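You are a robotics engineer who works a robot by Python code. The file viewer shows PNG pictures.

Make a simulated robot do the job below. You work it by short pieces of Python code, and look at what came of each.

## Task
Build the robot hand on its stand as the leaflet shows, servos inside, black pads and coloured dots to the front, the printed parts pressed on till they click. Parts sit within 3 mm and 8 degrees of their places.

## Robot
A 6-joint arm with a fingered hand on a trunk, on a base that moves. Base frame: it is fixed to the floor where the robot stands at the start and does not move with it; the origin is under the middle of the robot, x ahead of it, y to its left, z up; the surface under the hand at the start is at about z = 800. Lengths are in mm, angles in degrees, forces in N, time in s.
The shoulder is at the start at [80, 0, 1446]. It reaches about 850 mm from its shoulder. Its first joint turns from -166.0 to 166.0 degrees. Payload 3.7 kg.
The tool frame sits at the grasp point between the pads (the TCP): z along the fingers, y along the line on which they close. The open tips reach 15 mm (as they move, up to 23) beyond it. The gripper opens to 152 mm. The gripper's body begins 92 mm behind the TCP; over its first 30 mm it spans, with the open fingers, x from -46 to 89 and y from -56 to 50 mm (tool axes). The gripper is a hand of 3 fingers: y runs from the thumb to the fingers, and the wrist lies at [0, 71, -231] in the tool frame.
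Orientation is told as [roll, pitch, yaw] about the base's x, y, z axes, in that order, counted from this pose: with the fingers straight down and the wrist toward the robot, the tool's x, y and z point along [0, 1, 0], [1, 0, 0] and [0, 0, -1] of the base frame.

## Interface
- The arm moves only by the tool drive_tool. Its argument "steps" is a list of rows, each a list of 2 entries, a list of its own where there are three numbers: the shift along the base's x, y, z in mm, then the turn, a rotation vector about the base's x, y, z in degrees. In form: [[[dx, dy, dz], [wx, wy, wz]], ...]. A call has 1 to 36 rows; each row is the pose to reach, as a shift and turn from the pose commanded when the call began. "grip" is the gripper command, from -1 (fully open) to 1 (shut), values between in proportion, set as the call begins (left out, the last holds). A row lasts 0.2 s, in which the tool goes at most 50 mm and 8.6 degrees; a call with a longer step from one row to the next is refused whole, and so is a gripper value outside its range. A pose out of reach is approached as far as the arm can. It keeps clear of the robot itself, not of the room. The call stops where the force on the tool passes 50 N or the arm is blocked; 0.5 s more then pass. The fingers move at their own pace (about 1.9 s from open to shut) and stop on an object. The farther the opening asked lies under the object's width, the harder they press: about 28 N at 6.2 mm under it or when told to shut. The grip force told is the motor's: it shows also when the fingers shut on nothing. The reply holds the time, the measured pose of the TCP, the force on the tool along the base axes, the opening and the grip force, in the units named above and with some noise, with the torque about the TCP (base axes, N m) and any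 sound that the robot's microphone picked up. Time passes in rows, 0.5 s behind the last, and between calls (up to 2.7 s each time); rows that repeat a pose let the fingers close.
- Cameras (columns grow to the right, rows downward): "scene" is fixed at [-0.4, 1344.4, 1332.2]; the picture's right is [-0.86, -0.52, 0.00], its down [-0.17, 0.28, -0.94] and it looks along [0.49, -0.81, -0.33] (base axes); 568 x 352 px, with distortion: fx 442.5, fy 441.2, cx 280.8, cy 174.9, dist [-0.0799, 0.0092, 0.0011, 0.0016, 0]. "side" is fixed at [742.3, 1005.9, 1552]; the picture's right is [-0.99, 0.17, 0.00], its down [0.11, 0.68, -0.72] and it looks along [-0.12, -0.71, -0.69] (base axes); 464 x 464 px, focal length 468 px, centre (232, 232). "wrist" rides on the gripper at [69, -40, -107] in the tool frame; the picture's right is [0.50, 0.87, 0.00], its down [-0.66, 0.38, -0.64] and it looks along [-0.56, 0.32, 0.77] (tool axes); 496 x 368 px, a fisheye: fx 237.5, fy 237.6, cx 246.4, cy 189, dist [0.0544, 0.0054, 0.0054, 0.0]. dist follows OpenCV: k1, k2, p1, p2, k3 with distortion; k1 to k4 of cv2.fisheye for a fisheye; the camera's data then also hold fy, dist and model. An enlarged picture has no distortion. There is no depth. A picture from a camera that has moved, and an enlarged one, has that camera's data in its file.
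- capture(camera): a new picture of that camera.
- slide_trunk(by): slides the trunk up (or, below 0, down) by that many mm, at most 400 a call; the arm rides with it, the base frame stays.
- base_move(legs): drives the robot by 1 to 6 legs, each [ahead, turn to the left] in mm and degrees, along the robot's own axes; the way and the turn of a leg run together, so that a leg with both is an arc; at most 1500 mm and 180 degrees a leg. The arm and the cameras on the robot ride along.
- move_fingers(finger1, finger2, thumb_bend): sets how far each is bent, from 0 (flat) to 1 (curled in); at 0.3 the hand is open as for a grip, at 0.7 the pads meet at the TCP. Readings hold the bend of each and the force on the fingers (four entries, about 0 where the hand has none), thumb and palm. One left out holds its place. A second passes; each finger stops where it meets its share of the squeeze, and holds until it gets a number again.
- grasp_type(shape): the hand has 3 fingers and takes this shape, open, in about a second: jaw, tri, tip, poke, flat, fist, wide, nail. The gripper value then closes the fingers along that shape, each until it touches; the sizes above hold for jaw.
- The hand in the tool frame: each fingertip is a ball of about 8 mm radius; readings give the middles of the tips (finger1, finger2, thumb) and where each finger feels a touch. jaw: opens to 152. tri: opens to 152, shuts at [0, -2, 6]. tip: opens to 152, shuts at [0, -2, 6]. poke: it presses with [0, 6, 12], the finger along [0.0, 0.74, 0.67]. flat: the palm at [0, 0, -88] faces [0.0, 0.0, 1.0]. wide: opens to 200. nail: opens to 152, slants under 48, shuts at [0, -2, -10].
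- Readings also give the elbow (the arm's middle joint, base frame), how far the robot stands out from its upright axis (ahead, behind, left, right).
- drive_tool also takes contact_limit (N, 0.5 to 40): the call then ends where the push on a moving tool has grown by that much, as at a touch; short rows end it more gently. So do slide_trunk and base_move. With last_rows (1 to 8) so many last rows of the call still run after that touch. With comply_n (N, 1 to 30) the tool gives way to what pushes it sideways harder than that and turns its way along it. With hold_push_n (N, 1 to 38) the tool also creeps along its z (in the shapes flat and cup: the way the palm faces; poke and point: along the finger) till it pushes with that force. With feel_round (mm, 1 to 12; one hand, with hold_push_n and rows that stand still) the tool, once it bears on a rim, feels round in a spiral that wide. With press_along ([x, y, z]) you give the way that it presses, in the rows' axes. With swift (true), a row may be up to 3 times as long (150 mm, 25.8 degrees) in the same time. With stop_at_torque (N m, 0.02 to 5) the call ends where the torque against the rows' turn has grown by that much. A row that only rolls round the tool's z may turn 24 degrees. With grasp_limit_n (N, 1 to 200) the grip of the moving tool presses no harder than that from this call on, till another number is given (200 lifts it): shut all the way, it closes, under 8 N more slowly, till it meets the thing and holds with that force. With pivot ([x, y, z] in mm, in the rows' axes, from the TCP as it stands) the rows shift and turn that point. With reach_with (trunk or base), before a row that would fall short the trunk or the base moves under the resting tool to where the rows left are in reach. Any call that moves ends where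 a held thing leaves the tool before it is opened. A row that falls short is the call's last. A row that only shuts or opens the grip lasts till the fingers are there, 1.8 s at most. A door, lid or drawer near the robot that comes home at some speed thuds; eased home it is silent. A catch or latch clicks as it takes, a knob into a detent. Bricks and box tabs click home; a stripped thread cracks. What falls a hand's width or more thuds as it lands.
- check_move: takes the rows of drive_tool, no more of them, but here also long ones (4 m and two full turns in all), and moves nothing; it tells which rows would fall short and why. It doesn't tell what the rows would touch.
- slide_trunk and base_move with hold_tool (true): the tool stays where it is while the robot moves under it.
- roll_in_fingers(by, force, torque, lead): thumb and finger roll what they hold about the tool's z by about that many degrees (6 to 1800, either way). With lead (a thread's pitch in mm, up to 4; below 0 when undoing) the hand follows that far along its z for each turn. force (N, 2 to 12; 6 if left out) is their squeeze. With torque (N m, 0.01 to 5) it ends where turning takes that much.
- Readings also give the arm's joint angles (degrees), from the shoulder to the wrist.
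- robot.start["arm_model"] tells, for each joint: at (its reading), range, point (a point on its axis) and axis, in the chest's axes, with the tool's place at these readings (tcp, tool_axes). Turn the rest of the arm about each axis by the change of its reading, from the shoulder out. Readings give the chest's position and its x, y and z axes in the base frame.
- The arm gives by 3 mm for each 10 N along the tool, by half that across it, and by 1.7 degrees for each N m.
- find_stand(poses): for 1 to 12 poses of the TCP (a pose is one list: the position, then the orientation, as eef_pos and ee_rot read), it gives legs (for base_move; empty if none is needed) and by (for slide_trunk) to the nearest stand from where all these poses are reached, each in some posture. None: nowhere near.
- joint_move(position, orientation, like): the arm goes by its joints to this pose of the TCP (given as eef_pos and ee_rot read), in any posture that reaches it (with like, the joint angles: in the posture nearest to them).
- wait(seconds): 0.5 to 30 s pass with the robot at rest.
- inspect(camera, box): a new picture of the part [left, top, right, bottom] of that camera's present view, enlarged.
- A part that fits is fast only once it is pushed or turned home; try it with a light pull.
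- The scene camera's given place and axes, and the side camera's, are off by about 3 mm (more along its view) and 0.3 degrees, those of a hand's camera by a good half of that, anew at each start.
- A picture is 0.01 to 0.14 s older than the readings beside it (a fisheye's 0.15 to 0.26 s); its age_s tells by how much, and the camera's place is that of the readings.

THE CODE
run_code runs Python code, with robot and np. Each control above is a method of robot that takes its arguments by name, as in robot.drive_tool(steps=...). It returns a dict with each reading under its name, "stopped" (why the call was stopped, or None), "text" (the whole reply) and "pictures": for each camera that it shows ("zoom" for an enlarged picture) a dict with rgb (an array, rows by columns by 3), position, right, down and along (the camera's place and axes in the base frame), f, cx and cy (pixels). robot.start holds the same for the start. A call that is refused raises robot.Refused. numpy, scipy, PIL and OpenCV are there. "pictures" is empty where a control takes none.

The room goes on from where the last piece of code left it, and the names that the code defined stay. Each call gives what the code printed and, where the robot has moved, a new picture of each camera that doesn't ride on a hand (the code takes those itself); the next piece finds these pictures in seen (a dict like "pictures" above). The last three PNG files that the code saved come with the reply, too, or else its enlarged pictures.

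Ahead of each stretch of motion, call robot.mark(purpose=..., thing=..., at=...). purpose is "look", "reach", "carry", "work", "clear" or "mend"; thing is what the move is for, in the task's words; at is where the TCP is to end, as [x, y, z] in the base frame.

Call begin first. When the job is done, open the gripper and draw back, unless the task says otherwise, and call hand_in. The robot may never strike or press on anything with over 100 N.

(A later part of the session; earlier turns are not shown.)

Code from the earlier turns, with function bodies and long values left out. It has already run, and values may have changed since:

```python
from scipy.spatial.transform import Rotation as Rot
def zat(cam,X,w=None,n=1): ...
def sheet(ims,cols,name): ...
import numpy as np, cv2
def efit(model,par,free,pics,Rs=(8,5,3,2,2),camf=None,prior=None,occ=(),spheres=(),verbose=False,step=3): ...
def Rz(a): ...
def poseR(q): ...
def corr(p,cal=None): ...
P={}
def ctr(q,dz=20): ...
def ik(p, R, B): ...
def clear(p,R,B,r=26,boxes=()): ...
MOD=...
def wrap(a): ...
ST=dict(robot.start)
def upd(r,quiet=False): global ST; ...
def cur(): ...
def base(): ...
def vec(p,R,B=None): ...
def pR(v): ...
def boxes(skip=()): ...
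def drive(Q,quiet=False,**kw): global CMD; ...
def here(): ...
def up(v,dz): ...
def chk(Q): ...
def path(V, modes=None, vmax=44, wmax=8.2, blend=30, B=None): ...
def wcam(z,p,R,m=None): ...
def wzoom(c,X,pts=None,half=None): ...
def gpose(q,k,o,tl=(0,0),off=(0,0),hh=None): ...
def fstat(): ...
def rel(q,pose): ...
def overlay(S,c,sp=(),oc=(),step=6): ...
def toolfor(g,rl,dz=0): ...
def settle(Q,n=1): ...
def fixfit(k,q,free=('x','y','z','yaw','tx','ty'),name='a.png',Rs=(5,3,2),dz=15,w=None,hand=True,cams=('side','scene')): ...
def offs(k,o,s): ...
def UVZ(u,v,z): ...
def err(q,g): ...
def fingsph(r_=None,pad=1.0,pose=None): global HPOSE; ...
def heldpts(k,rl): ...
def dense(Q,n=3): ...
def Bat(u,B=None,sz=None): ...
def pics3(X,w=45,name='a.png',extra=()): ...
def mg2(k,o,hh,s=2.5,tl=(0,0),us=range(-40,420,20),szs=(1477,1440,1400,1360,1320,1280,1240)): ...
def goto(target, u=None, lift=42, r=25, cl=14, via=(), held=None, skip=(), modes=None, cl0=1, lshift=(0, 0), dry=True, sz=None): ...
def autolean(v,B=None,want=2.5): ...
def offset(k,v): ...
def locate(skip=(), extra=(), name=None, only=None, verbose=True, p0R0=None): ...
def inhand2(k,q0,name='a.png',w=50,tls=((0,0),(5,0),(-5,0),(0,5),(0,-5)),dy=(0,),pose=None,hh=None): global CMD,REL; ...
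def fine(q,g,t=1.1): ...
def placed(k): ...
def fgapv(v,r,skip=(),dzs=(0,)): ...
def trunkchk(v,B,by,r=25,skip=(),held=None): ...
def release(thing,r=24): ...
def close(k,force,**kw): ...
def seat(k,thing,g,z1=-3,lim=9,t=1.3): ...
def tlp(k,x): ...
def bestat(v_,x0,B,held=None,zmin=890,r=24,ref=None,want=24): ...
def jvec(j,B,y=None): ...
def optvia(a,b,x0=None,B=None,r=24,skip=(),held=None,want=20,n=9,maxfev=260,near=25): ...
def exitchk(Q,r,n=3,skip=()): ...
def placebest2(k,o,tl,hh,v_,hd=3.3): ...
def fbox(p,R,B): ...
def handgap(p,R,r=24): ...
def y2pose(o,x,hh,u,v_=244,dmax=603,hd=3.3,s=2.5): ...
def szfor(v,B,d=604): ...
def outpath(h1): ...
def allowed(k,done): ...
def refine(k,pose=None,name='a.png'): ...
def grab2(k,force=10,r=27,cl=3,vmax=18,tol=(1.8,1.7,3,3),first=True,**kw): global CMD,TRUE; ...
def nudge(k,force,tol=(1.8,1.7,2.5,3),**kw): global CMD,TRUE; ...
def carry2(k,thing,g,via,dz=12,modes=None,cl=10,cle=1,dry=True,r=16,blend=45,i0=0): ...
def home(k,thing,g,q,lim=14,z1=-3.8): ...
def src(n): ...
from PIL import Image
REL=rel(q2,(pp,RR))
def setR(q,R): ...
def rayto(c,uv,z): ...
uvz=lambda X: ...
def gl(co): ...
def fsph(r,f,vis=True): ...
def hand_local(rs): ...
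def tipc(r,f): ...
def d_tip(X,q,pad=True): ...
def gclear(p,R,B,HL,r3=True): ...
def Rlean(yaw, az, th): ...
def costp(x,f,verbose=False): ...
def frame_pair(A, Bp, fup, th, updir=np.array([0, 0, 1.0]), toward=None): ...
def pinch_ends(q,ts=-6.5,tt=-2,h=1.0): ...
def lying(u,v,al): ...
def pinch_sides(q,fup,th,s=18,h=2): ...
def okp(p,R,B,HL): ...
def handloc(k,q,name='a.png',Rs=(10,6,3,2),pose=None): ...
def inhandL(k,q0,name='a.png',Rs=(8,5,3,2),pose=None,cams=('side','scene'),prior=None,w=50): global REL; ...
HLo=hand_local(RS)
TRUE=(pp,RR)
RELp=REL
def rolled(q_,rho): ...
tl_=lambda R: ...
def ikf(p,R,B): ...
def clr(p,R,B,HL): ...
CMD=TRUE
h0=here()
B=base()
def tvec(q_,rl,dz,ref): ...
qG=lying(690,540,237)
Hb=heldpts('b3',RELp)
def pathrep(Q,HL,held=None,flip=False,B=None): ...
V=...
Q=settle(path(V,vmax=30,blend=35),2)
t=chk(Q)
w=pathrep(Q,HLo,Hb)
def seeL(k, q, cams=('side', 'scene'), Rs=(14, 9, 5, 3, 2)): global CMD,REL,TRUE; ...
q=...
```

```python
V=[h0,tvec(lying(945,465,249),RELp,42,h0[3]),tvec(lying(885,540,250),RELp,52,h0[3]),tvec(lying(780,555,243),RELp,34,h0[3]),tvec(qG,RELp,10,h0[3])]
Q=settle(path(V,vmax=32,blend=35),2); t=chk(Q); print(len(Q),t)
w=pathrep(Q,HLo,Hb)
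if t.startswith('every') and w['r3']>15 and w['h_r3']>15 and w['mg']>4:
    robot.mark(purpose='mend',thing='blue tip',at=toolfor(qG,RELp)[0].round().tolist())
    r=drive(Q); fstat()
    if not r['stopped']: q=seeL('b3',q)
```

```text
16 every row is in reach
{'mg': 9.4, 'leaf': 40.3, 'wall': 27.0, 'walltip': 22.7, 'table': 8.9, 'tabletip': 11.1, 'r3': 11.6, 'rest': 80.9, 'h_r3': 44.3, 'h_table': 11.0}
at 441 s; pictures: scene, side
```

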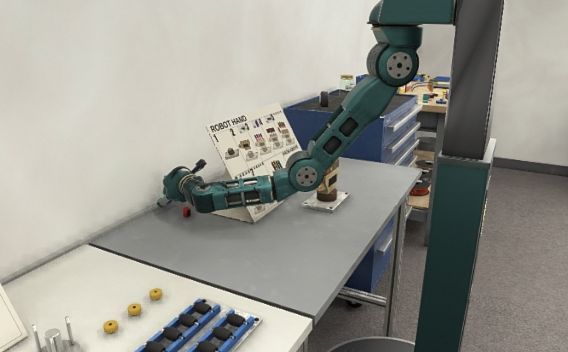

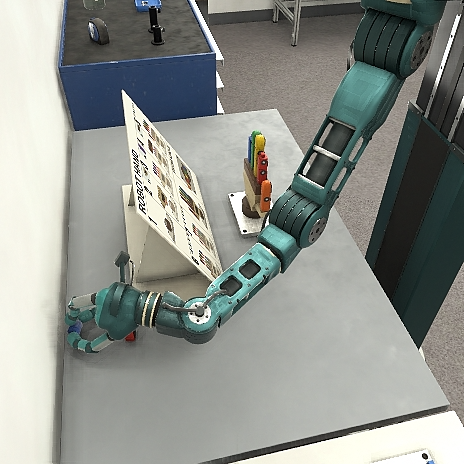

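```python
V=[h0,tvec(lying(953,435,247),RELp,48,h0[3]),tvec(lying(890,530,250),RELp,56,h0[3]),tvec(lying(780,552,243),RELp,34,h0[3]),tvec(qG,RELp,10,h0[3])]
Q=settle(path(V,vmax=32,blend=30),2); t=chk(Q); print(len(Q),t)
w=pathrep(Q,HLo,Hb)
if t.startswith('every') and w['r3']>15 and w['h_r3']>15 and w['mg']>4:
    robot.mark(purpose='mend',thing='blue tip',at=toolfor(qG,RELp)[0].round().tolist())
    r=drive(Q); fstat()
    if not r['stopped']: q=seeL('b3',q)
```

```text
16 every row is in reach
{'mg': 9.4, 'leaf': 40.3, 'wall': 27.0, 'walltip': 22.7, 'table': 8.9, 'tabletip': 11.1, 'r3': 21.9, 'rest': 80.7, 'h_r3': 41.6, 'h_table': 11.0}
t=442.3 pos=[859.2, 565.0, 881.8] rot=[-10.5, 56.7, 154.5] F=[0.4, 1.6, 0.2] T=[0.03, 0.0, 0.03] w=10.4 gf=0.1 stop=stopped in row 7: the held thing left the tool; the commanded pose is now the measured one {"joints allow a turn about the tool's z of": [290.0, -60.0], 'stopped in row 7': 'the held thing left the tool; the commanded pose is now the measured one'}
TEXT: time: 442.3 | eef_pos: [859.2, 565.0, 881.8] | ee_rot: [-10.5, 56.7, 154.5] | force: [0.4, 1.6, 0.2] | ft_torque: [0.03, 0.0, 0.03] | gripper_width: 10.4 | gripper_force: 0.1 | shape: fingers | bend: [0.63, 0.62, 0.71] | finger forces: [0.0, 0.0, 0.0, 0.0, 0.0, 0.0] | fingertips: [[18.6, 10.8, 6.0], [-20.5, 12.4, 5.6], [-0.3, -6.7, 5.2]] | joint angles: [-48.2, 29.9, 0.0, 64.8, -95.9, -68.2, -86.5] | elbow: [470.4, 418.2, 961.6] | joints allo
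tips [[18.6, 10.8, 6.0], [-20.5, 12.4, 5.6], [-0.3, -6.7, 5.2]] r [21.5 24.   6.7] ff [0.0, 0.0, 0.0, 0.0, 0.0, 0.0] bend [0.63, 0.62, 0.71] {}
at 442 s; pictures: scene, side
```

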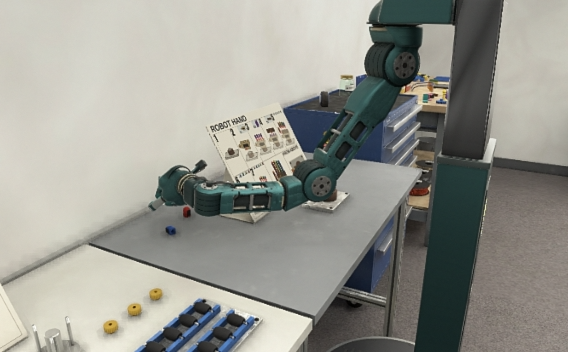

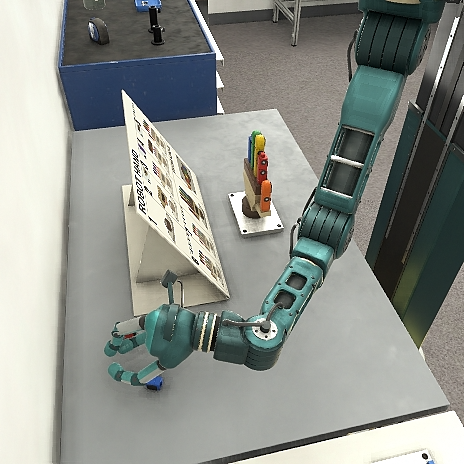

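```python
z1=corr(robot.inspect(camera='side',box=[130,358,180,408])['pictures']['zoom'])
z2=corr(robot.inspect(camera='scene',box=[150,216,192,244])['pictures']['zoom'])
Wp=robot.capture(camera='wrist')['pictures']['wrist']
sheet([z1['rgb'],z2['rgb'],Wp['rgb']],3,'a.png')
print(err(fixfit('r3',P['r3'],name=None,w=50),P['r3']))
```

```text
err x=-0.3 y=-0.1 dz=-0.3 yaw=0.0 tilt=1.0,1.7 q=[  0.27   0.86 168.  ]
at 442 s; pictures: a.png
```

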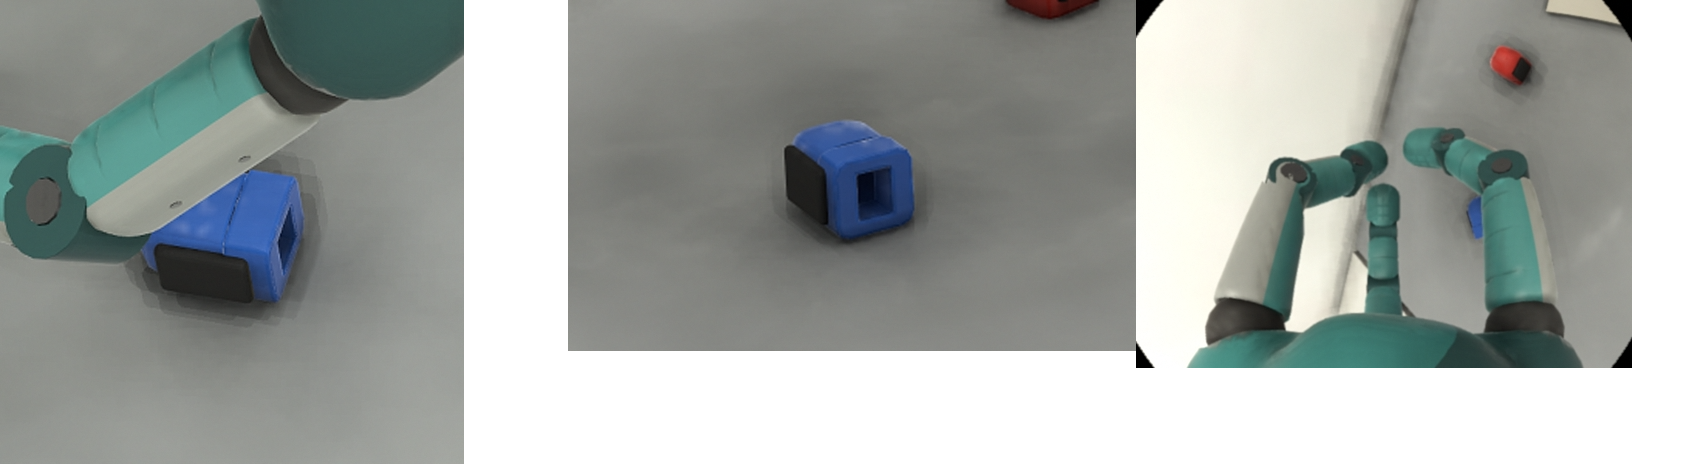

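```python
b0_=rayto(z1,(288,240),809); t0_=rayto(z1,(160,222),809); zz=t0_-b0_; zz[2]=0; zz/=np.linalg.norm(zz); xx=np.cross([0,0,1.],zz); print(uvz(b0_),uvz(zz),uvz(xx))
q0=setR(dict(P['b3'],x=b0_[0],y=b0_[1],z=b0_[2]),np.c_[xx,np.cross(zz,xx),zz])
sp=fingsph(ST,2.5)
ps=[corr(zat(c,b0_+zz*14,w=50,n=3)) for c in ('side','scene')]
qL=efit(MOD['b3'],q0,['x','y','z','yaw','tx','ty'],ps,Rs=(14,10,7,5,3,2),spheres=sp)
RL=poseR(qL); XL=ctr(qL,0); print(uvz(XL).round(1),qL['_q']); print(np.array([uvz(RL[:,i]) for i in range(3)]).round(3))
P['b3'].update(qL); TRUE=None; CMD=cur()
sheet([cv2.resize(overlay(MOD['b3'](qL),a,sp,()),None,fx=1.5,fy=1.5) for a in ps],2,'a.png')
```

```text
[830.13 545.97 809.  ] [ 0.93 -0.36  0.  ] [ 0.36  0.93 -0.  ]
[830.4 546.  809. ] (0.20410752241316024, 0.9411764705882353, 204)
[[ 0.39  0.92  0.04]
 [-0.01 -0.04  1.  ]
 [ 0.92 -0.39 -0.01]]
at 442 s; pictures: a.png
```

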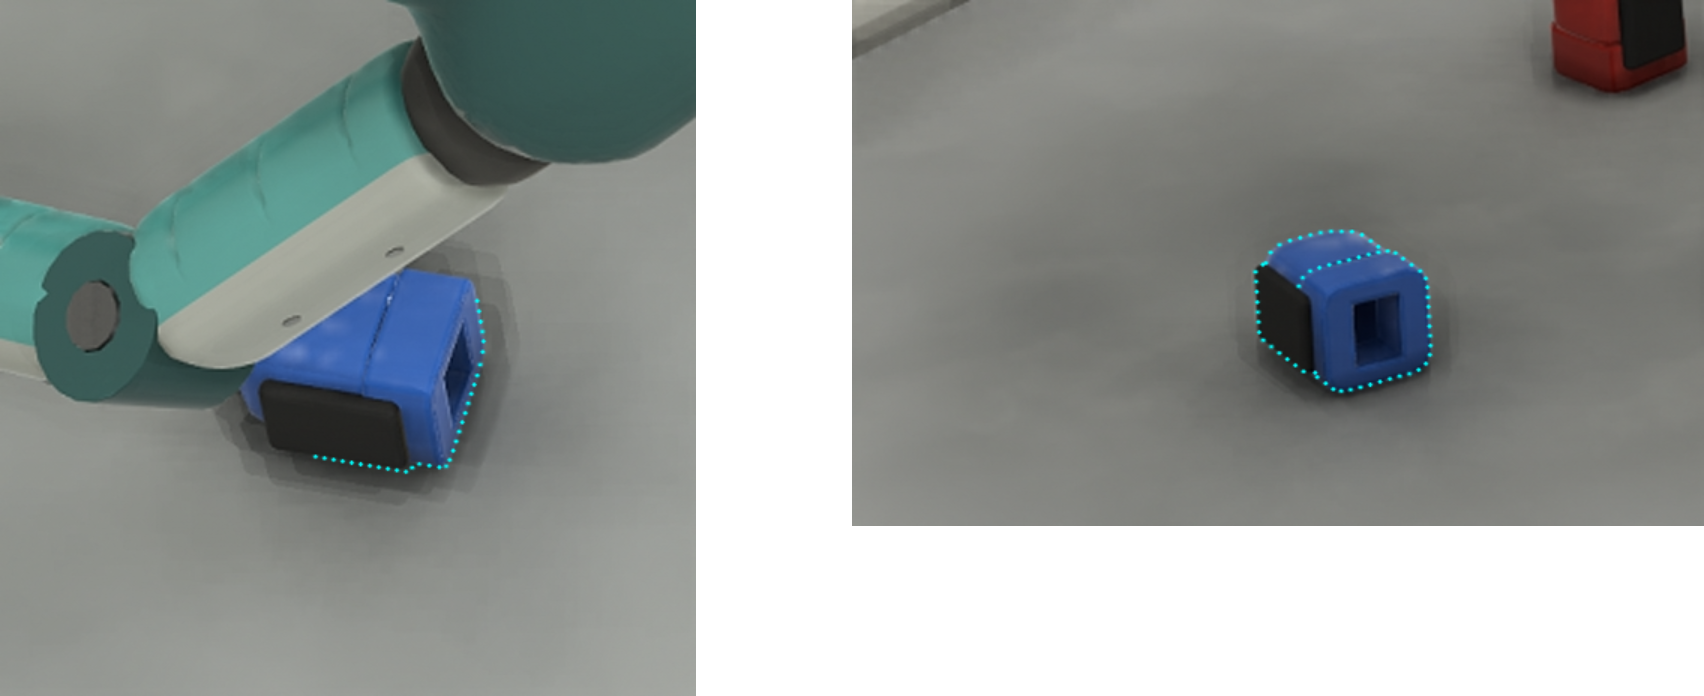

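```python
B=base()
def flatq(q):
    a=poseR(q)[:,2].copy(); a[2]=0; a/=np.linalg.norm(a); y=np.array([0,0,1.]); return setR(dict(q,z=809.0),np.c_[np.cross(y,a),y,a])
def pinch_flats(q,th=4,s=18.3,h=2.4):
    Rq=poseR(q); c=ctr(q,0)+Rq@[0.8,h,s]; A=c+Rq[:,0]*16.2; Bp=c-Rq[:,0]*16.2
    # thumb on the dome side: the hand leans th toward the dome
    return frame_pair(A,Bp,2,-th,toward=-Rq[:,2])
def frame2(q,th=4,s=18.3,h=2.4,r=18.7):
    Rq=poseR(q); c=ctr(q,0)+Rq@[0.8,h,s]; t=np.radians(th); z=-(np.cos(t)*Rq[:,1]+np.sin(t)*Rq[:,2]); n=np.cos(t)*Rq[:,2]-np.sin(t)*Rq[:,1]
    R=np.c_[np.cross(-n,z),-n,z]; return c+n*r/2-z*6,R
qF=flatq(qL); p2,R2=frame2(qF); HL2=hand_local([25.3,25.3,10.5]); HLc=hand_local([18.7,18.7,10.5])
o,k,Hs=gclear(p2,R2,B,HL2); print(vec(p2,R2).round(1),{a:round(float(b),1) for a,b in o.items()},k['j'].round(),'b3',(d_tip(Hs[:,:3],qF)-Hs[:,3]).min().round(1))
RL2=rel(qF,(p2,R2))
def leaning(u,v,yw,lam):
    # tip standing on its -y bottom edge, lam degrees off upright
    R=Rz(yw)@Rot.from_rotvec([np.radians(lam),0,0]).as_matrix(); E=UVZ(u,v,800.1)+Rz(yw)@[0,-8.7,0]; X=E-R@[0,-8.7,0]
    return setR(dict(P['b3'],x=X[0],y=X[1],z=X[2]),R)
for lam in (16,18,20,22):
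    p,R=toolfor(leaning(680,540,100,lam),RL2); o,k,_=gclear(p,R,B,HLc); print(lam,'tilt',tl_(R),'wrist z',round(k['W'][2]),'table',round(o['table'],1),k['j'].round())
for (u,v) in ((620,480),(650,480),(620,520),(650,520),(680,520),(680,560),(720,520)):
    row=[]
    for yw in (80,95,110,125):
        p,R=toolfor(leaning(u,v,yw,19),RL2); k=ik(p,R,B); X=UVZ(u,v,800.1)
        p3,R3=gpose(dict(P['b3'],x=X[0],y=X[1],z=X[2],yaw=yw,tx=0,ty=0),'b3',-90,(0,0),offs('b3',-90,4.3),16.5)
        bs=max((min(ik(p3+[0,0,z],R3,Bat(220,B,s)[0])['mg'] for z in(-3,30)),s) for s in range(1200,1480,10))
        row.append('%d: mg %d cl %d %s g3 %d@%d cl %d'%(yw,k['mg'],clr(p,R,B,HLc),k['j'][1:5].round().astype(int).tolist(),bs[0],bs[1],clr(p3,R3,Bat(220,B,bs[1])[0],hand_local([27]*3))))
    print((u,v),' | '.join(row))
Image.new('RGB',(8,8)).save('d.png')
```

```text
[824.2 584.1 816.7 160.3   1.3   3.8] {'mg': 29.6, 'leaf': 94.2, 'wall': 76.6, 'walltip': 119.8, 'table': 14.9, 'tabletip': 1.4, 'r3': 65.0} [ -36.   50.   50.  -30.  -80. -122.] b3 1.6
16 tilt 70 wrist z 844 table 4.5 [ -73.   -2.   89. -113.  -69.  -78.]
18 tilt 68 wrist z 853 table 5.2 [ -73.   -2.   91. -110.  -68.  -80.]
20 tilt 66 wrist z 861 table 6.0 [ -73.   -2.   93. -107.  -66.  -83.]
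22 tilt 64 wrist z 870 table 6.7 [ -72.   -2.   94. -105.  -65.  -86.]
(620, 480) 80: mg 17 cl 78 [-1, 90, -107, -97] g3 6@1450 cl 54 | 95: mg 32 cl 71 [-11, 100, -107, -83] g3 2@1450 cl 47 | 110: mg 39 cl 64 [-21, 108, -111, -64] g3 -1@1440 cl 45 | 125: mg 29 cl 23 [-28, 112, -128, -38] g3 -2@1440 cl 51
(650, 480) 80: mg 23 cl 60 [0, 89, -107, -92] g3 3@1430 cl 33 | 95: mg 39 cl 53 [-10, 99, -108, -76] g3 0@1420 cl 29 | 110: mg 40 cl 43 [-19, 107, -113, -55] g3 -3@1420 cl 33 | 125: mg 21 cl 12 [-25, 110, -139, -29] g3 -5@1420 cl 44
(620, 520) 80: mg 16 cl 88 [6, 81, -107, -98] g3 7@1430 cl 80 | 95: mg 31 cl 83 [-4, 94, -107, -84] g3 0@1420 cl 76 | 110: mg 44 cl 75 [-14, 103, -109, -66] g3 -1@1420 cl 79 | 125: mg 33 cl 48 [-22, 108, -121, -42] g3 -4@1420 cl 88
(650, 520) 80: mg 21 cl 95 [7, 80, -107, -94] g3 3@1400 cl 65 | 95: mg 37 cl 85 [-4, 93, -108, -78] g3 -1@1390 cl 66 | 110: mg 45 cl 70 [-13, 102, -111, -58] g3 -3@1390 cl 72 | 125: mg 25 cl 41 [-20, 107, -127, -34] g3 -6@1390 cl 84
(680, 520) 80: mg 26 cl 88 [8, 79, -107, -89] g3 0@1370 cl 57 | 95: mg 42 cl 73 [-2, 92, -108, -72] g3 -2@1360 cl 62 | 110: mg 43 cl 57 [-11, 100, -113, -52] g3 -7@1350 cl 72 | 125: mg 19 cl 41 [-17, 105, -135, -28] g3 -7@1350 cl 85
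(680, 560) 80: mg 23 cl 105 [16, 69, -107, -91] g3 0@1330 cl 97 | 95: mg 40 cl 98 [4, 84, -108, -74] g3 -4@1320 cl 102 | 110: mg 46 cl 84 [-5, 95, -112, -55] g3 -7@1310 cl 112 | 125: mg 23 cl 64 [-12, 101, -126, -32] g3 -9@1310 cl 125
(720, 520) 80: mg 31 cl 79 [11, 76, -108, -83] g3 -2@1310 cl 58 | 95: mg 49 cl 62 [0, 89, -109, -65] g3 -6@1300 cl 68 | 110: mg 35 cl 51 [-8, 97, -116, -44] g3 -9@1290 cl 80 | 125: mg 13 cl 26 [-13, 102, -148, -22] g3 -9@1290 cl 79
at 442 s; pictures: d.png
```

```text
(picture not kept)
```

```python
for (u,v) in ((540,440),(570,440),(600,440),(540,480),(570,480),(600,480),(570,520),(600,520)):
    row=[]
    for yw in (55,65,75,85,95):
        p,R=toolfor(leaning(u,v,yw,19),RL2); k=ik(p,R,B); X=UVZ(u,v,800.1)
        p3,R3=gpose(dict(P['b3'],x=X[0],y=X[1],z=X[2],yaw=yw,tx=0,ty=0),'b3',-90,(0,0),offs('b3',-90,4.3),16.5)
        B3=Bat(220,B,1477)[0]; m3=[round(ik(p3+[0,0,z],R3,B3)['mg']) for z in(-3,35)]
        row.append('%d: mg %d cl %d W%s g3 %s cl %d'%(yw,k['mg'],clr(p,R,B,HLc),uvz(k['W'])[:2].round().astype(int).tolist(),m3,clr(p3,R3,B3,hand_local([27]*3))))
    print((u,v),' | '.join(row))
z3=robot.inspect(camera='scene',box=[100,200,400,352])['pictures']['zoom']; Image.fromarray(z3['rgb']).save('a.png')
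```

```text
(540, 440) 55: mg -13 cl 80 W[354, 588] g3 [20, 13] cl 104 | 65: mg -7 cl 78 W[331, 553] g3 [16, 8] cl 110 | 75: mg -1 cl 80 W[315, 515] g3 [12, 4] cl 114 | 85: mg 4 cl 70 W[305, 475] g3 [9, 0] cl 107 | 95: mg 10 cl 60 W[303, 434] g3 [7, -3] cl 100
(570, 440) 55: mg -8 cl 88 W[384, 588] g3 [21, 13] cl 82 | 65: mg -1 cl 82 W[361, 553] g3 [17, 9] cl 89 | 75: mg 4 cl 82 W[345, 515] g3 [14, 5] cl 85 | 85: mg 11 cl 86 W[335, 475] g3 [11, 1] cl 78 | 95: mg 18 cl 84 W[333, 434] g3 [9, -1] cl 72
(600, 440) 55: mg -3 cl 70 W[414, 588] g3 [23, 14] cl 66 | 65: mg 3 cl 70 W[391, 553] g3 [19, 10] cl 63 | 75: mg 10 cl 69 W[375, 515] g3 [17, 6] cl 56 | 85: mg 18 cl 67 W[365, 475] g3 [15, 4] cl 50 | 95: mg 27 cl 65 W[363, 434] g3 [11, 1] cl 44
(540, 480) 55: mg -13 cl 80 W[354, 628] g3 [25, 18] cl 129 | 65: mg -7 cl 74 W[331, 593] g3 [21, 13] cl 129 | 75: mg 0 cl 74 W[315, 555] g3 [17, 8] cl 122 | 85: mg 6 cl 75 W[305, 515] g3 [14, 4] cl 115 | 95: mg 13 cl 68 W[303, 474] g3 [11, 1] cl 109
(570, 480) 55: mg -9 cl 90 W[384, 628] g3 [26, 18] cl 108 | 65: mg -2 cl 82 W[361, 593] g3 [22, 13] cl 102 | 75: mg 4 cl 80 W[345, 555] g3 [19, 9] cl 95 | 85: mg 12 cl 81 W[335, 515] g3 [16, 6] cl 89 | 95: mg 20 cl 86 W[333, 474] g3 [14, 3] cl 84
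(600, 480) 55: mg -5 cl 97 W[414, 628] g3 [21, 19] cl 82 | 65: mg 2 cl 90 W[391, 593] g3 [14, 15] cl 76 | 75: mg 9 cl 85 W[375, 555] g3 [7, 11] cl 70 | 85: mg 18 cl 83 W[365, 515] g3 [1, 9] cl 66 | 95: mg 27 cl 82 W[363, 474] g3 [-3, 7] cl 61
(570, 520) 55: mg -11 cl 96 W[384, 668] g3 [23, 22] cl 129 | 65: mg -3 cl 82 W[361, 633] g3 [16, 18] cl 122 | 75: mg 4 cl 78 W[345, 595] g3 [9, 14] cl 115 | 85: mg 12 cl 78 W[335, 555] g3 [3, 11] cl 110 | 95: mg 21 cl 81 W[333, 514] g3 [-3, 9] cl 106
(600, 520) 55: mg -7 cl 102 W[414, 668] g3 [6, 24] cl 107 | 65: mg 0 cl 93 W[391, 633] g3 [-1, 20] cl 101 | 75: mg 9 cl 86 W[375, 595] g3 [-8, 17] cl 95 | 85: mg 17 cl 83 W[365, 555] g3 [-15, 11] cl 90 | 95: mg 27 cl 82 W[363, 514] g3 [-20, 5] cl 87
at 442 s; pictures: a.png
```

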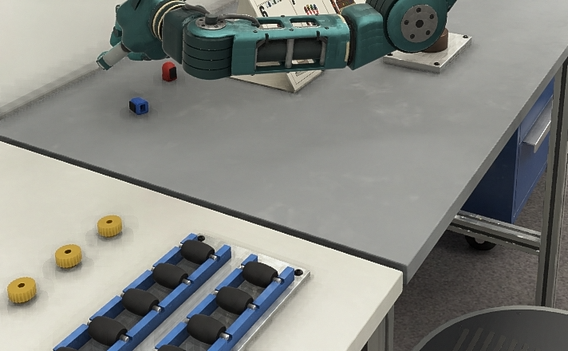

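```python
k=ik(*cur(),B); Wc=k['W']; print(Wc.round(),k['j'].round())
def prj(a,X):
    dv=X-a['position']; dd=dv@a['along']; return (a['cx']+a['f']*(dv@a['right'])/dd,a['cy']+a['f']*(dv@a['down'])/dd)
a=corr(zat('scene',Wc,w=260)); im=a['rgb'].copy()
for dz,col in ((0,(255,0,0)),(-30,(255,255,0)),(-40,(0,255,255)),(-50,(255,0,255))):
    for t in np.arange(0,360,10):
        uv=prj(a,Wc+[34*np.cos(np.radians(t)),34*np.sin(np.radians(t)),dz]); cv2.circle(im,(int(uv[0]),int(uv[1])),1,col,-1)
Image.fromarray(cv2.resize(im,None,fx=2,fy=2)).save('a.png')
h0=here(); tg=vec(p2+[0,0,32],R2); tg[3]=h0[3]+wrap(tg[3]-h0[3])
Q=settle(path([h0,tg],'L'),2); print(len(Q),chk(Q)); pathrep(Q,HL2); print(Q.round())
```

```text
[635. 625. 947.] [-48.  30.  65. -96. -68. -87.]
12 every row is in reach
{'mg': 29.8, 'leaf': 58.8, 'wall': 76.6, 'walltip': 98.6, 'table': 46.9, 'tabletip': 33.4, 'r3': 45.4, 'rest': 119.3, 'b3': 20.5}
[[857. 566. 880. 160. -12. -52.]
 [853. 569. 875. 160. -10. -44.]
 [848. 571. 871. 160.  -8. -37.]
 [844. 573. 867. 160.  -7. -30.]
 [840. 576. 863. 160.  -5. -22.]
 [835. 578. 859. 160.  -3. -15.]
 [831. 580. 855. 160.  -1.  -8.]
 [827. 582. 852. 160.   0.  -1.]
 [825. 584. 850. 160.   1.   2.]
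 [824. 584. 849. 160.   1.   4.]
 [824. 584. 849. 160.   1.   4.]
 [824. 584. 849. 160.   1.   4.]]
at 442 s; pictures: scene, side, a.png
```

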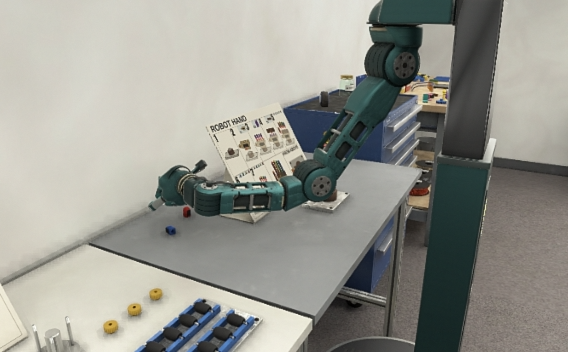

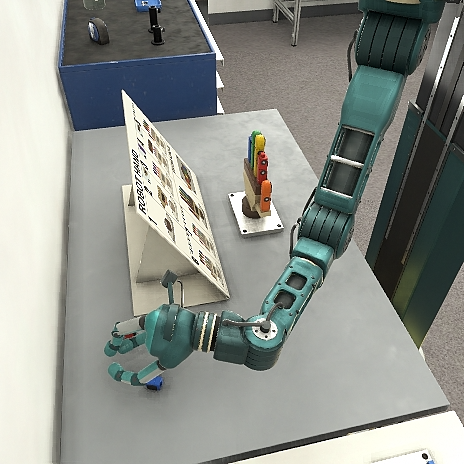

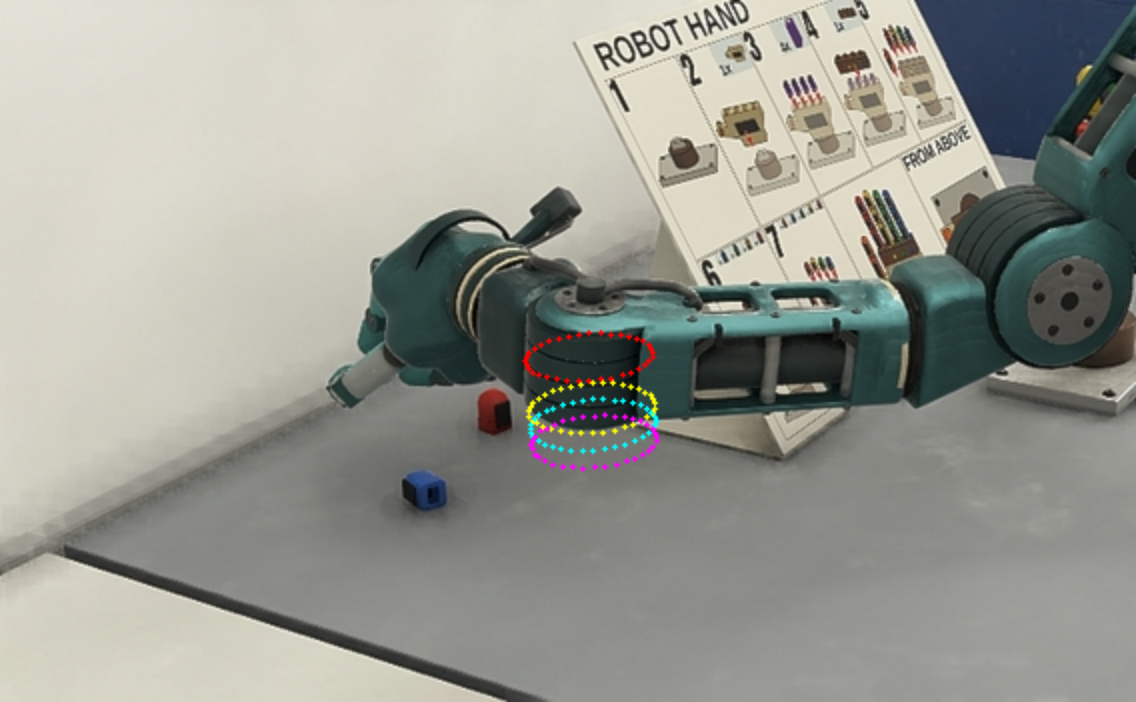

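```python
robot.mark(purpose='mend',thing='blue tip',at=p2.round().tolist())
r=drive(Q[:-2],grasp_limit_n=8)
if not r['stopped']:
    r=robot.move_fingers(finger1=0.615,finger2=0.615,thumb_bend=0.693); upd(r,True); fstat()
    sp=fingsph(ST,2.5); ps=[corr(zat(c,XL+RL[:,2]*14,w=50,n=3)) for c in ('side','scene')]
    qL=efit(MOD['b3'],qL,['x','y','z','yaw','tx','ty'],ps,Rs=(4,3,2),spheres=sp); print(uvz(ctr(qL,0)).round(1),np.array([uvz(poseR(qL)[:,i]) for i in range(3)]).round(3).tolist())
    qF=flatq(qL); P['b3'].update(qF)
    pp,RR=handloc('b3',qF)
```

```text
t=444.8 pos=[824.7, 584.0, 849.3] rot=[0.0, -3.9, 160.3] F=[-0.1, -1.0, -0.4] T=[-0.01, 0.04, 0.03] w=10.7 gf=0.0 stop=None {"joints allow a turn about the tool's z of": [30.0, -40.0]}
tips [[21.2, 12.9, 6.1], [-21.9, 13.4, 5.7], [0.8, -10.0, 5.6]] r [24.8 25.7 10. ] ff [0.1, 0.0, 0.0, 0.0, 0.1, 0.2] bend [0.61, 0.61, 0.69] {}
[830.3 546.8 808.7] [[0.39, 0.921, -0.004], [-0.001, 0.005, 1.0], [0.921, -0.39, 0.003]]
hand off reading [-0.5  2.  -0.9] q [  0.22   0.92 372.  ]
tips uvz [[836.1, 523.0, 843.0], [852.5, 562.9, 843.4], [865.2, 532.9, 841.9]]
tips in part (x,y,z) [[-19.6, 34.0, 14.6], [23.5, 34.4, 14.1], [0.8, 32.9, 37.5]]
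at 446 s; pictures: scene, side, a.png
```

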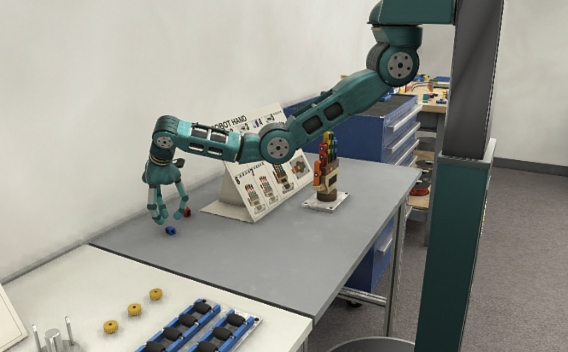

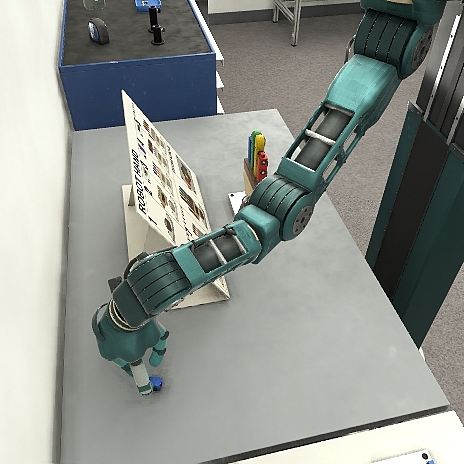

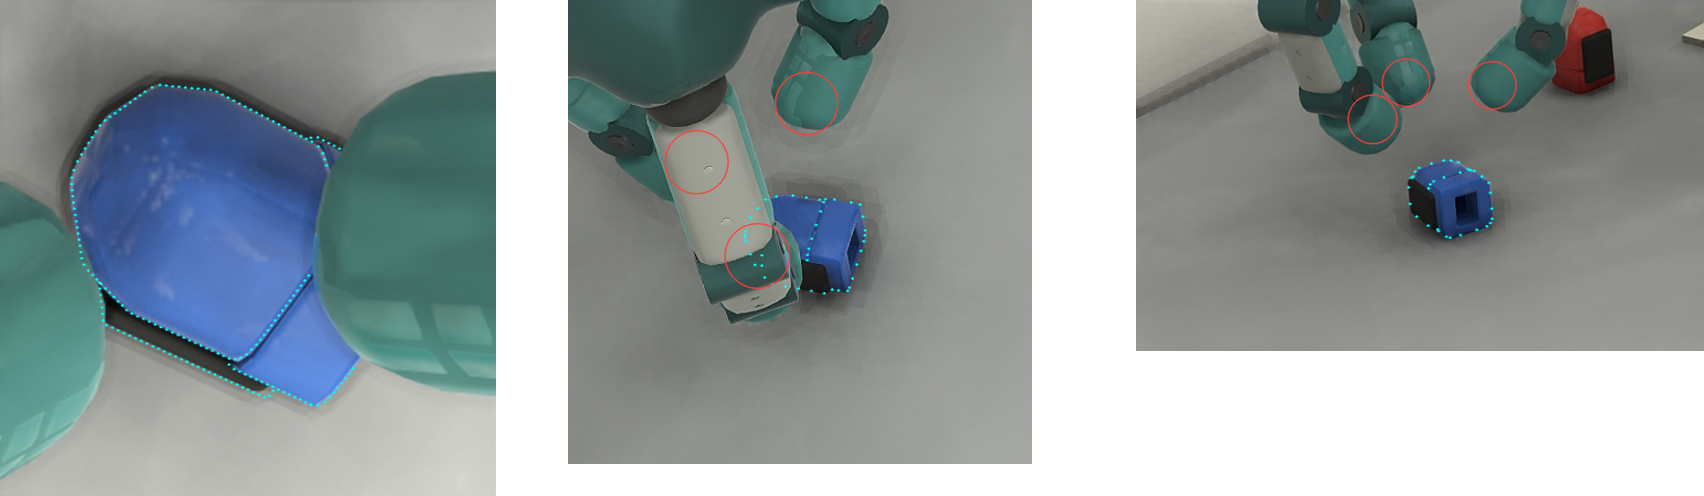

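```python
CMD=TRUE=(pp,RR); p2,R2=frame2(qF,s=18.6,h=2.5); h0=here(); tg=vec(p2,R2); tg[3]=h0[3]+wrap(tg[3]-h0[3])
Q=settle(path([h0,up(tg,18),tg],vmax=5.0),2); print(len(Q),chk(Q))
r=drive(Q,contact_limit=2.5); fstat()
pp,RR=handloc('b3',qF)
```

```text
11 every row is in reach
t=448.0 pos=[824.3, 582.5, 817.7] rot=[0.0, -3.9, 160.4] F=[-0.1, -0.5, 0.2] T=[0.01, 0.01, -0.01] w=16.6 gf=0.0 stop=None {'mean force': [0.31, -0.06, 0.62], "joints allow a turn about the tool's z of": [20.0, -40.0]}
tips [[21.2, 12.9, 6.1], [-21.9, 13.4, 5.7], [0.8, -10.0, 5.6]] r [24.8 25.7 10. ] ff [0.1, 0.1, 0.0, 0.0, 0.0, 0.0] bend [0.61, 0.61, 0.69] {}
hand off reading [ 1.   1.9 -1.4] q [  0.23   0.83 501.  ]
tips uvz [[837.1, 521.6, 811.1], [853.4, 561.5, 811.6], [866.1, 531.5, 810.1]]
tips in part (x,y,z) [[-20.5, 2.1, 16.0], [22.6, 2.6, 15.5], [-0.1, 1.1, 38.9]]
at 448 s; pictures: scene, side, a.png
```

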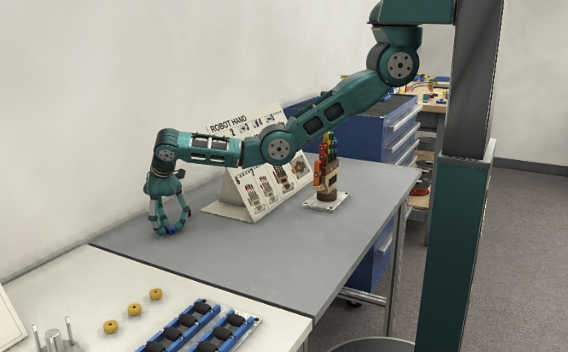

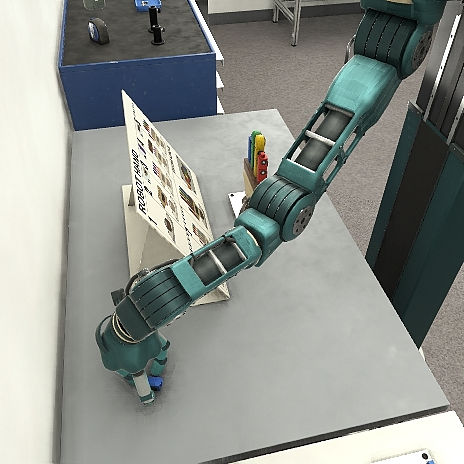

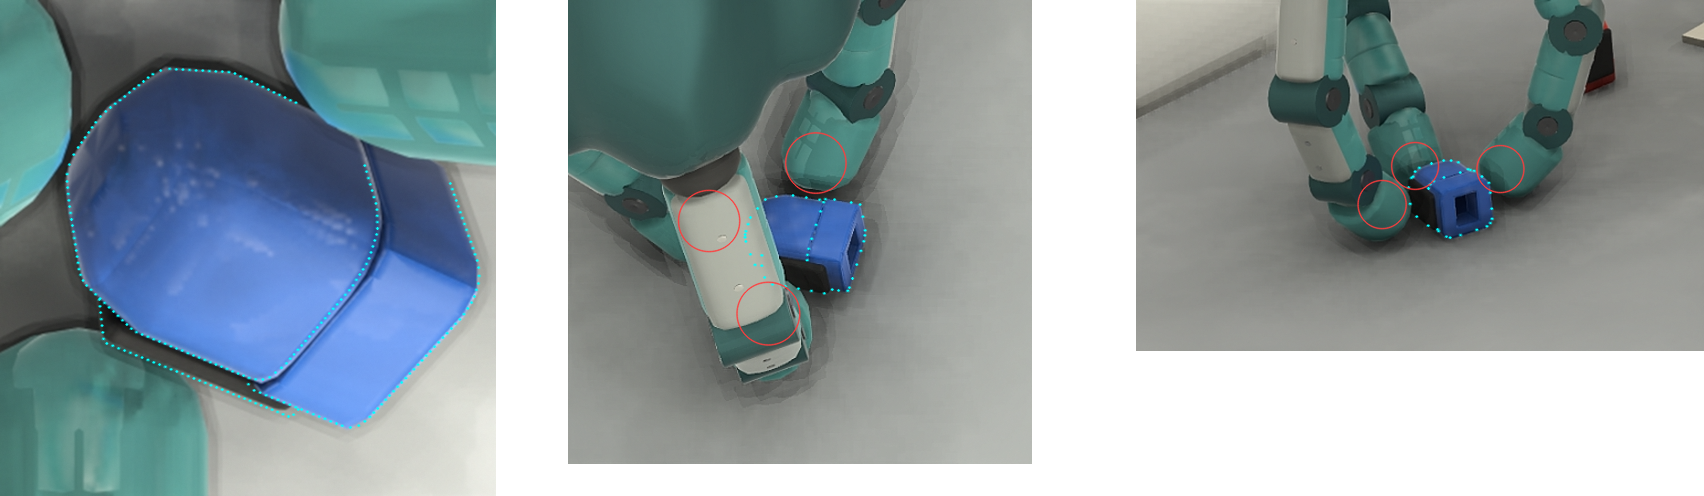

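```python
CMD=TRUE=(pp,RR); h0=here(); tg=h0+np.r_[-poseR(qF)[:,2]*1.2,0,0,0]
r=drive(np.array([tg,tg]),quiet=True)
pp,RR=handloc('b3',qF,name='b.png'); CMD=TRUE=(pp,RR)
Lc=(np.array(ST['fingertips'])@RR.T+pp-ctr(qF,0))@poseR(qF); s_=Lc[:2,2].mean()+3.3; print('closing at s',round(s_,1))
if 16.5<s_<18.8:
    r=robot.move_fingers(finger1=0.664,finger2=0.664); upd(r,True); fstat()
    r=robot.wait(seconds=0.5); upd(r,True); fstat()
    q=inhandL('b3',qF)
```

```text
hand off reading [ 0.2  1.4 -1.9] q [  0.21   0.85 496.  ]
tips uvz [[836.6, 522.5, 810.8], [853.0, 562.4, 811.3], [865.6, 532.4, 809.8]]
tips in part (x,y,z) [[-19.9, 1.8, 15.3], [23.2, 2.3, 14.7], [0.5, 0.8, 38.1]]
closing at s 18.3
tips [[15.6, 8.6, 6.5], [-16.9, 9.8, 7.3], [0.8, -10.0, 5.6]] r [17.8 19.5 10. ] ff [2.7, 2.7, 0.0, 0.0, 0.0, 0.0] bend [0.64, 0.64, 0.69] {'touch': [[11.0, 9.0, 7.9], [-10.2, 10.6, 6.9], None]}
tips [[15.6, 8.6, 6.5], [-16.9, 9.8, 7.3], [0.8, -10.0, 5.6]] r [17.8 19.5 10. ] ff [4.0, 4.0, 0.0, 0.0, 0.0, 0.0] bend [0.65, 0.64, 0.69] {'touch': [[8.6, 9.0, 7.3], [-9.6, 8.4, 7.1], None]}
moved [ 1.4 -0.8 -0.8] turned (part axes) [-0.9  0.5 -2.9] q [  0.26   0.88 588.  ]
tips in part [[-14.3, 0.9, 17.8], [18.2, 1.9, 16.9], [0.4, 1.0, 36.6]]
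at 450 s; pictures: scene, side, b.png, a.png
```

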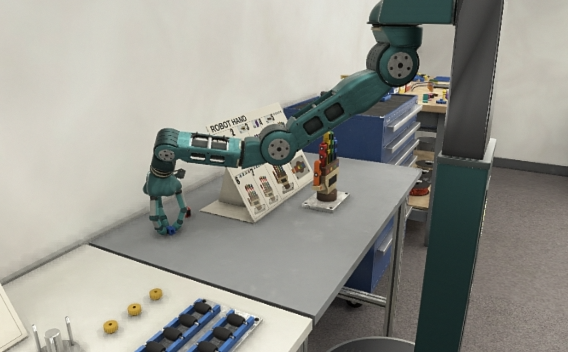

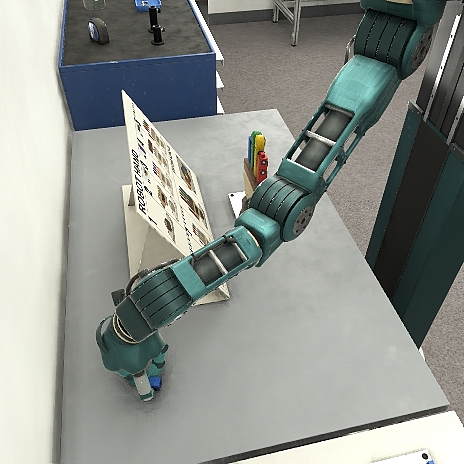

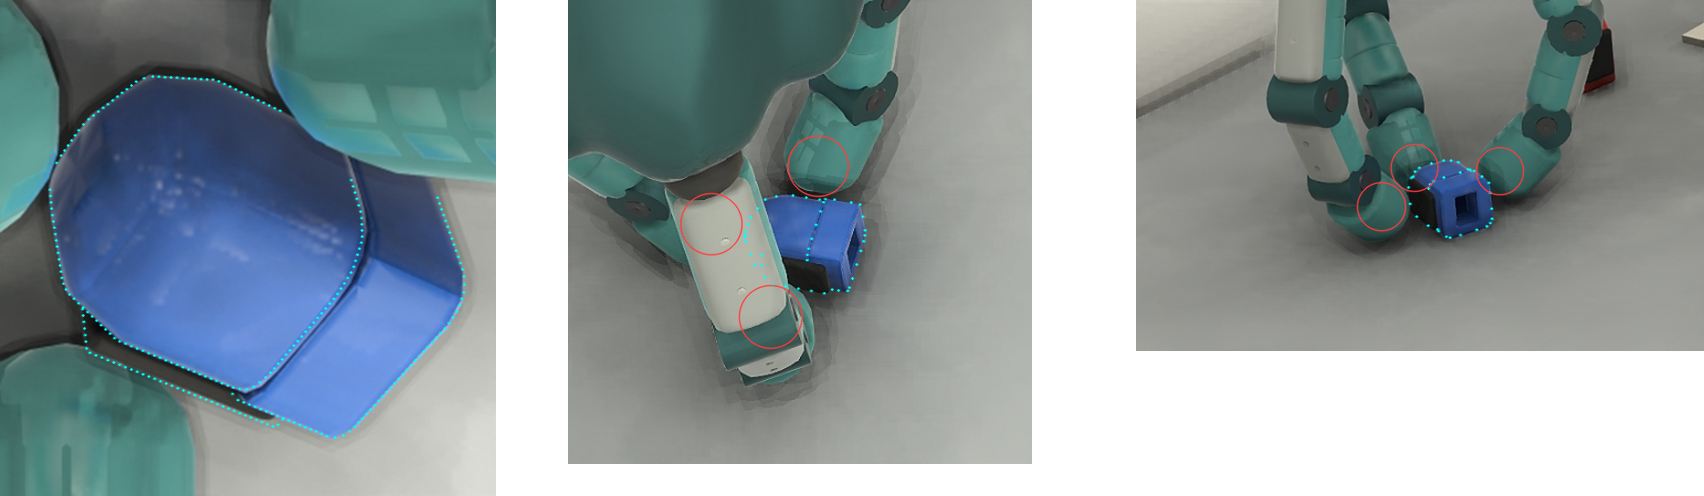

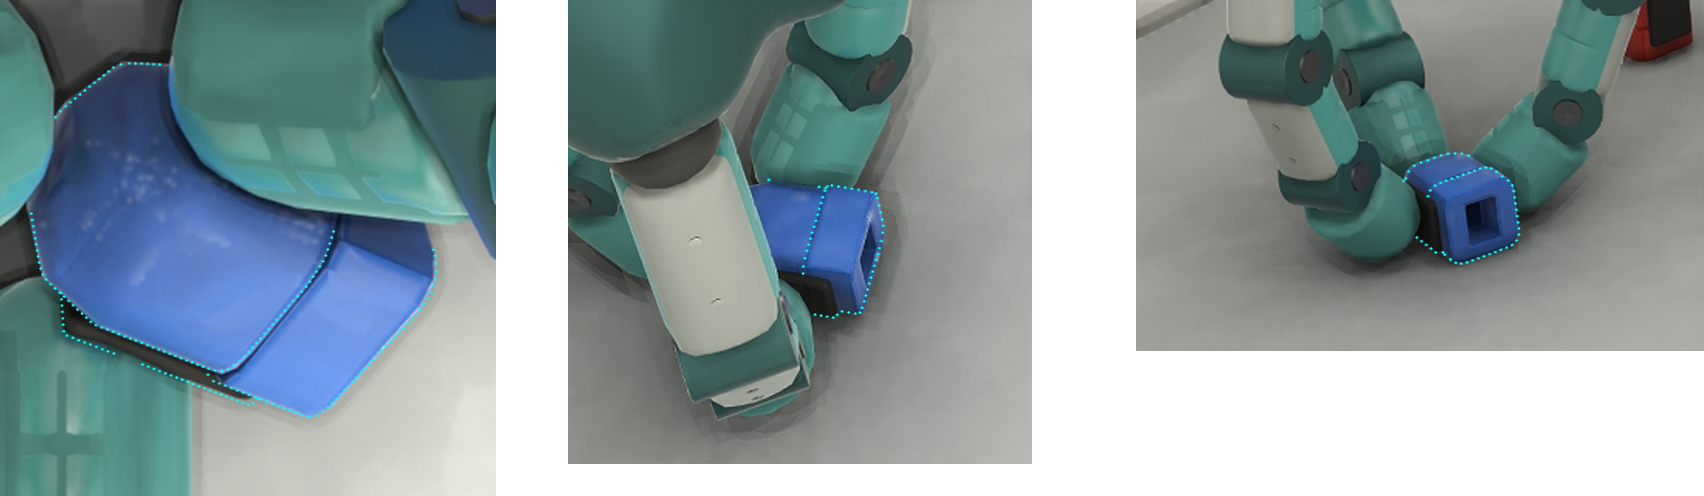

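```python
RL2=rel(flatq(q) | dict(z=809.0),TRUE); REL=RL2; CMD=TRUE; h0=here(); B=base(); HLc=hand_local([17.8,19.5,10]); Hb=heldpts('b3',RL2)
qS=leaning(598,467,78,19); tS=tvec(qS,RL2,9,h0[3]); print(h0.round(1),tS.round(1))
a1=h0+(tS-h0)*0.04; a1[2]=h0[2]+13; a2=h0+(tS-h0)*0.5; a2[2]=836
Q=settle(path([h0,a1,a2,tS],'LLL',vmax=24,wmax=6.5,blend=12),2); t=chk(Q); print(len(Q),t)
w=pathrep(Q[1:],HLc,Hb)
print([round((Hb[:,:3]@pR(v_)[1].T+pR(v_)[0])[:,2].min()-800.1) for v_ in Q]); print([ik(*pR(v_),B)['j'].round().astype(int).tolist() for v_ in Q[::3]]); print(ik(*pR(Q[-1]),B)['W'].round(),ik(*pR(Q[-1]),B)['E'].round())
Image.new('RGB',(8,8)).save('d.png')
```

```text
[824.8 585.3 816.1 160.4   1.3   3.7] [572.9 501.4 839.7 167.5 -13.9 -65.6]
16 every row is in reach
{'mg': 12.8, 'leaf': 34.5, 'wall': 76.1, 'walltip': 119.7, 'table': 12.8, 'tabletip': 0.8, 'r3': 64.7, 'rest': 83.8, 'h_r3': 82.0, 'h_table': -0.1}
[8, 10, 9, 8, 7, 7, 7, 6, 6, 6, 7, 8, 9, 9, 9, 9]
[[-36, 47, 57, -32, -82, -123], [-46, 27, 89, -49, -86, -123], [-60, 12, 102, -70, -85, -114], [-75, 2, 101, -92, -91, -101], [-87, -2, 93, -107, -101, -94], [-88, -2, 92, -108, -102, -94]]
[338. 552. 864.] [341. 290. 897.]
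at 450 s; pictures: scene, side, d.png
```

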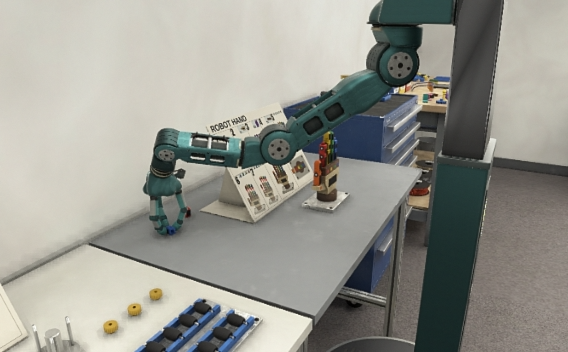

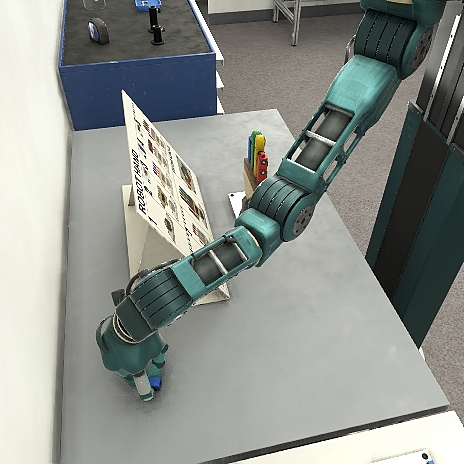

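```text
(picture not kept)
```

```python
tS=tvec(qS,RL2,12,h0[3]); a1=h0+(tS-h0)*0.04; a1[2]=h0[2]+18; a2=h0+(tS-h0)*0.5; a2[2]=844
Q=settle(path([h0,a1,a2,tS],'LLL',vmax=24,wmax=6.5,blend=12),2); t=chk(Q); print(len(Q),t)
if t.startswith('every'):
    robot.mark(purpose='mend',thing='blue tip',at=toolfor(qS,RL2)[0].round().tolist())
    r=drive(Q); fstat()
    if not r['stopped']: q=seeL('b3',q)
```

```text
16 every row is in reach
t=453.6 pos=[572.2, 498.8, 844.2] rot=[-1.5, 67.4, 166.8] F=[0.2, -0.1, 1.4] T=[-0.02, 0.01, -0.02] w=9.8 gf=4.0 stop=None {'mean force': [-0.22, -0.11, 0.04], 'touch': [[8.7, 8.2, 7.4], [-9.5, 8.4, 7.5], None], "joints allow a turn about the tool's z of": [20.0, -70.0]}
tips [[15.6, 9.2, 6.7], [-16.9, 9.8, 7.3], [0.8, -10.0, 5.6]] r [18.1 19.5 10. ] ff [3.8, 3.8, 0.0, 0.1, 0.0, 0.0] bend [0.65, 0.64, 0.69] {'touch': [[8.7, 8.2, 7.4], [-9.5, 8.4, 7.5], None]}
in hand moved [ 1.1 -0.1 -0.2] [-2.9 -0.9  0.2] [  0.16   0.87 447.  ]
hand off reading [ 1.5  1.7 -0. ] [  0.29   0.74 154.  ]
part centre uvz [604.1 464.6 829.7] axes [[0.26, 0.97, 0.02], [-0.93, 0.25, 0.27], [0.26, -0.09, 0.96]]
at 454 s; pictures: scene, side, a.png
```

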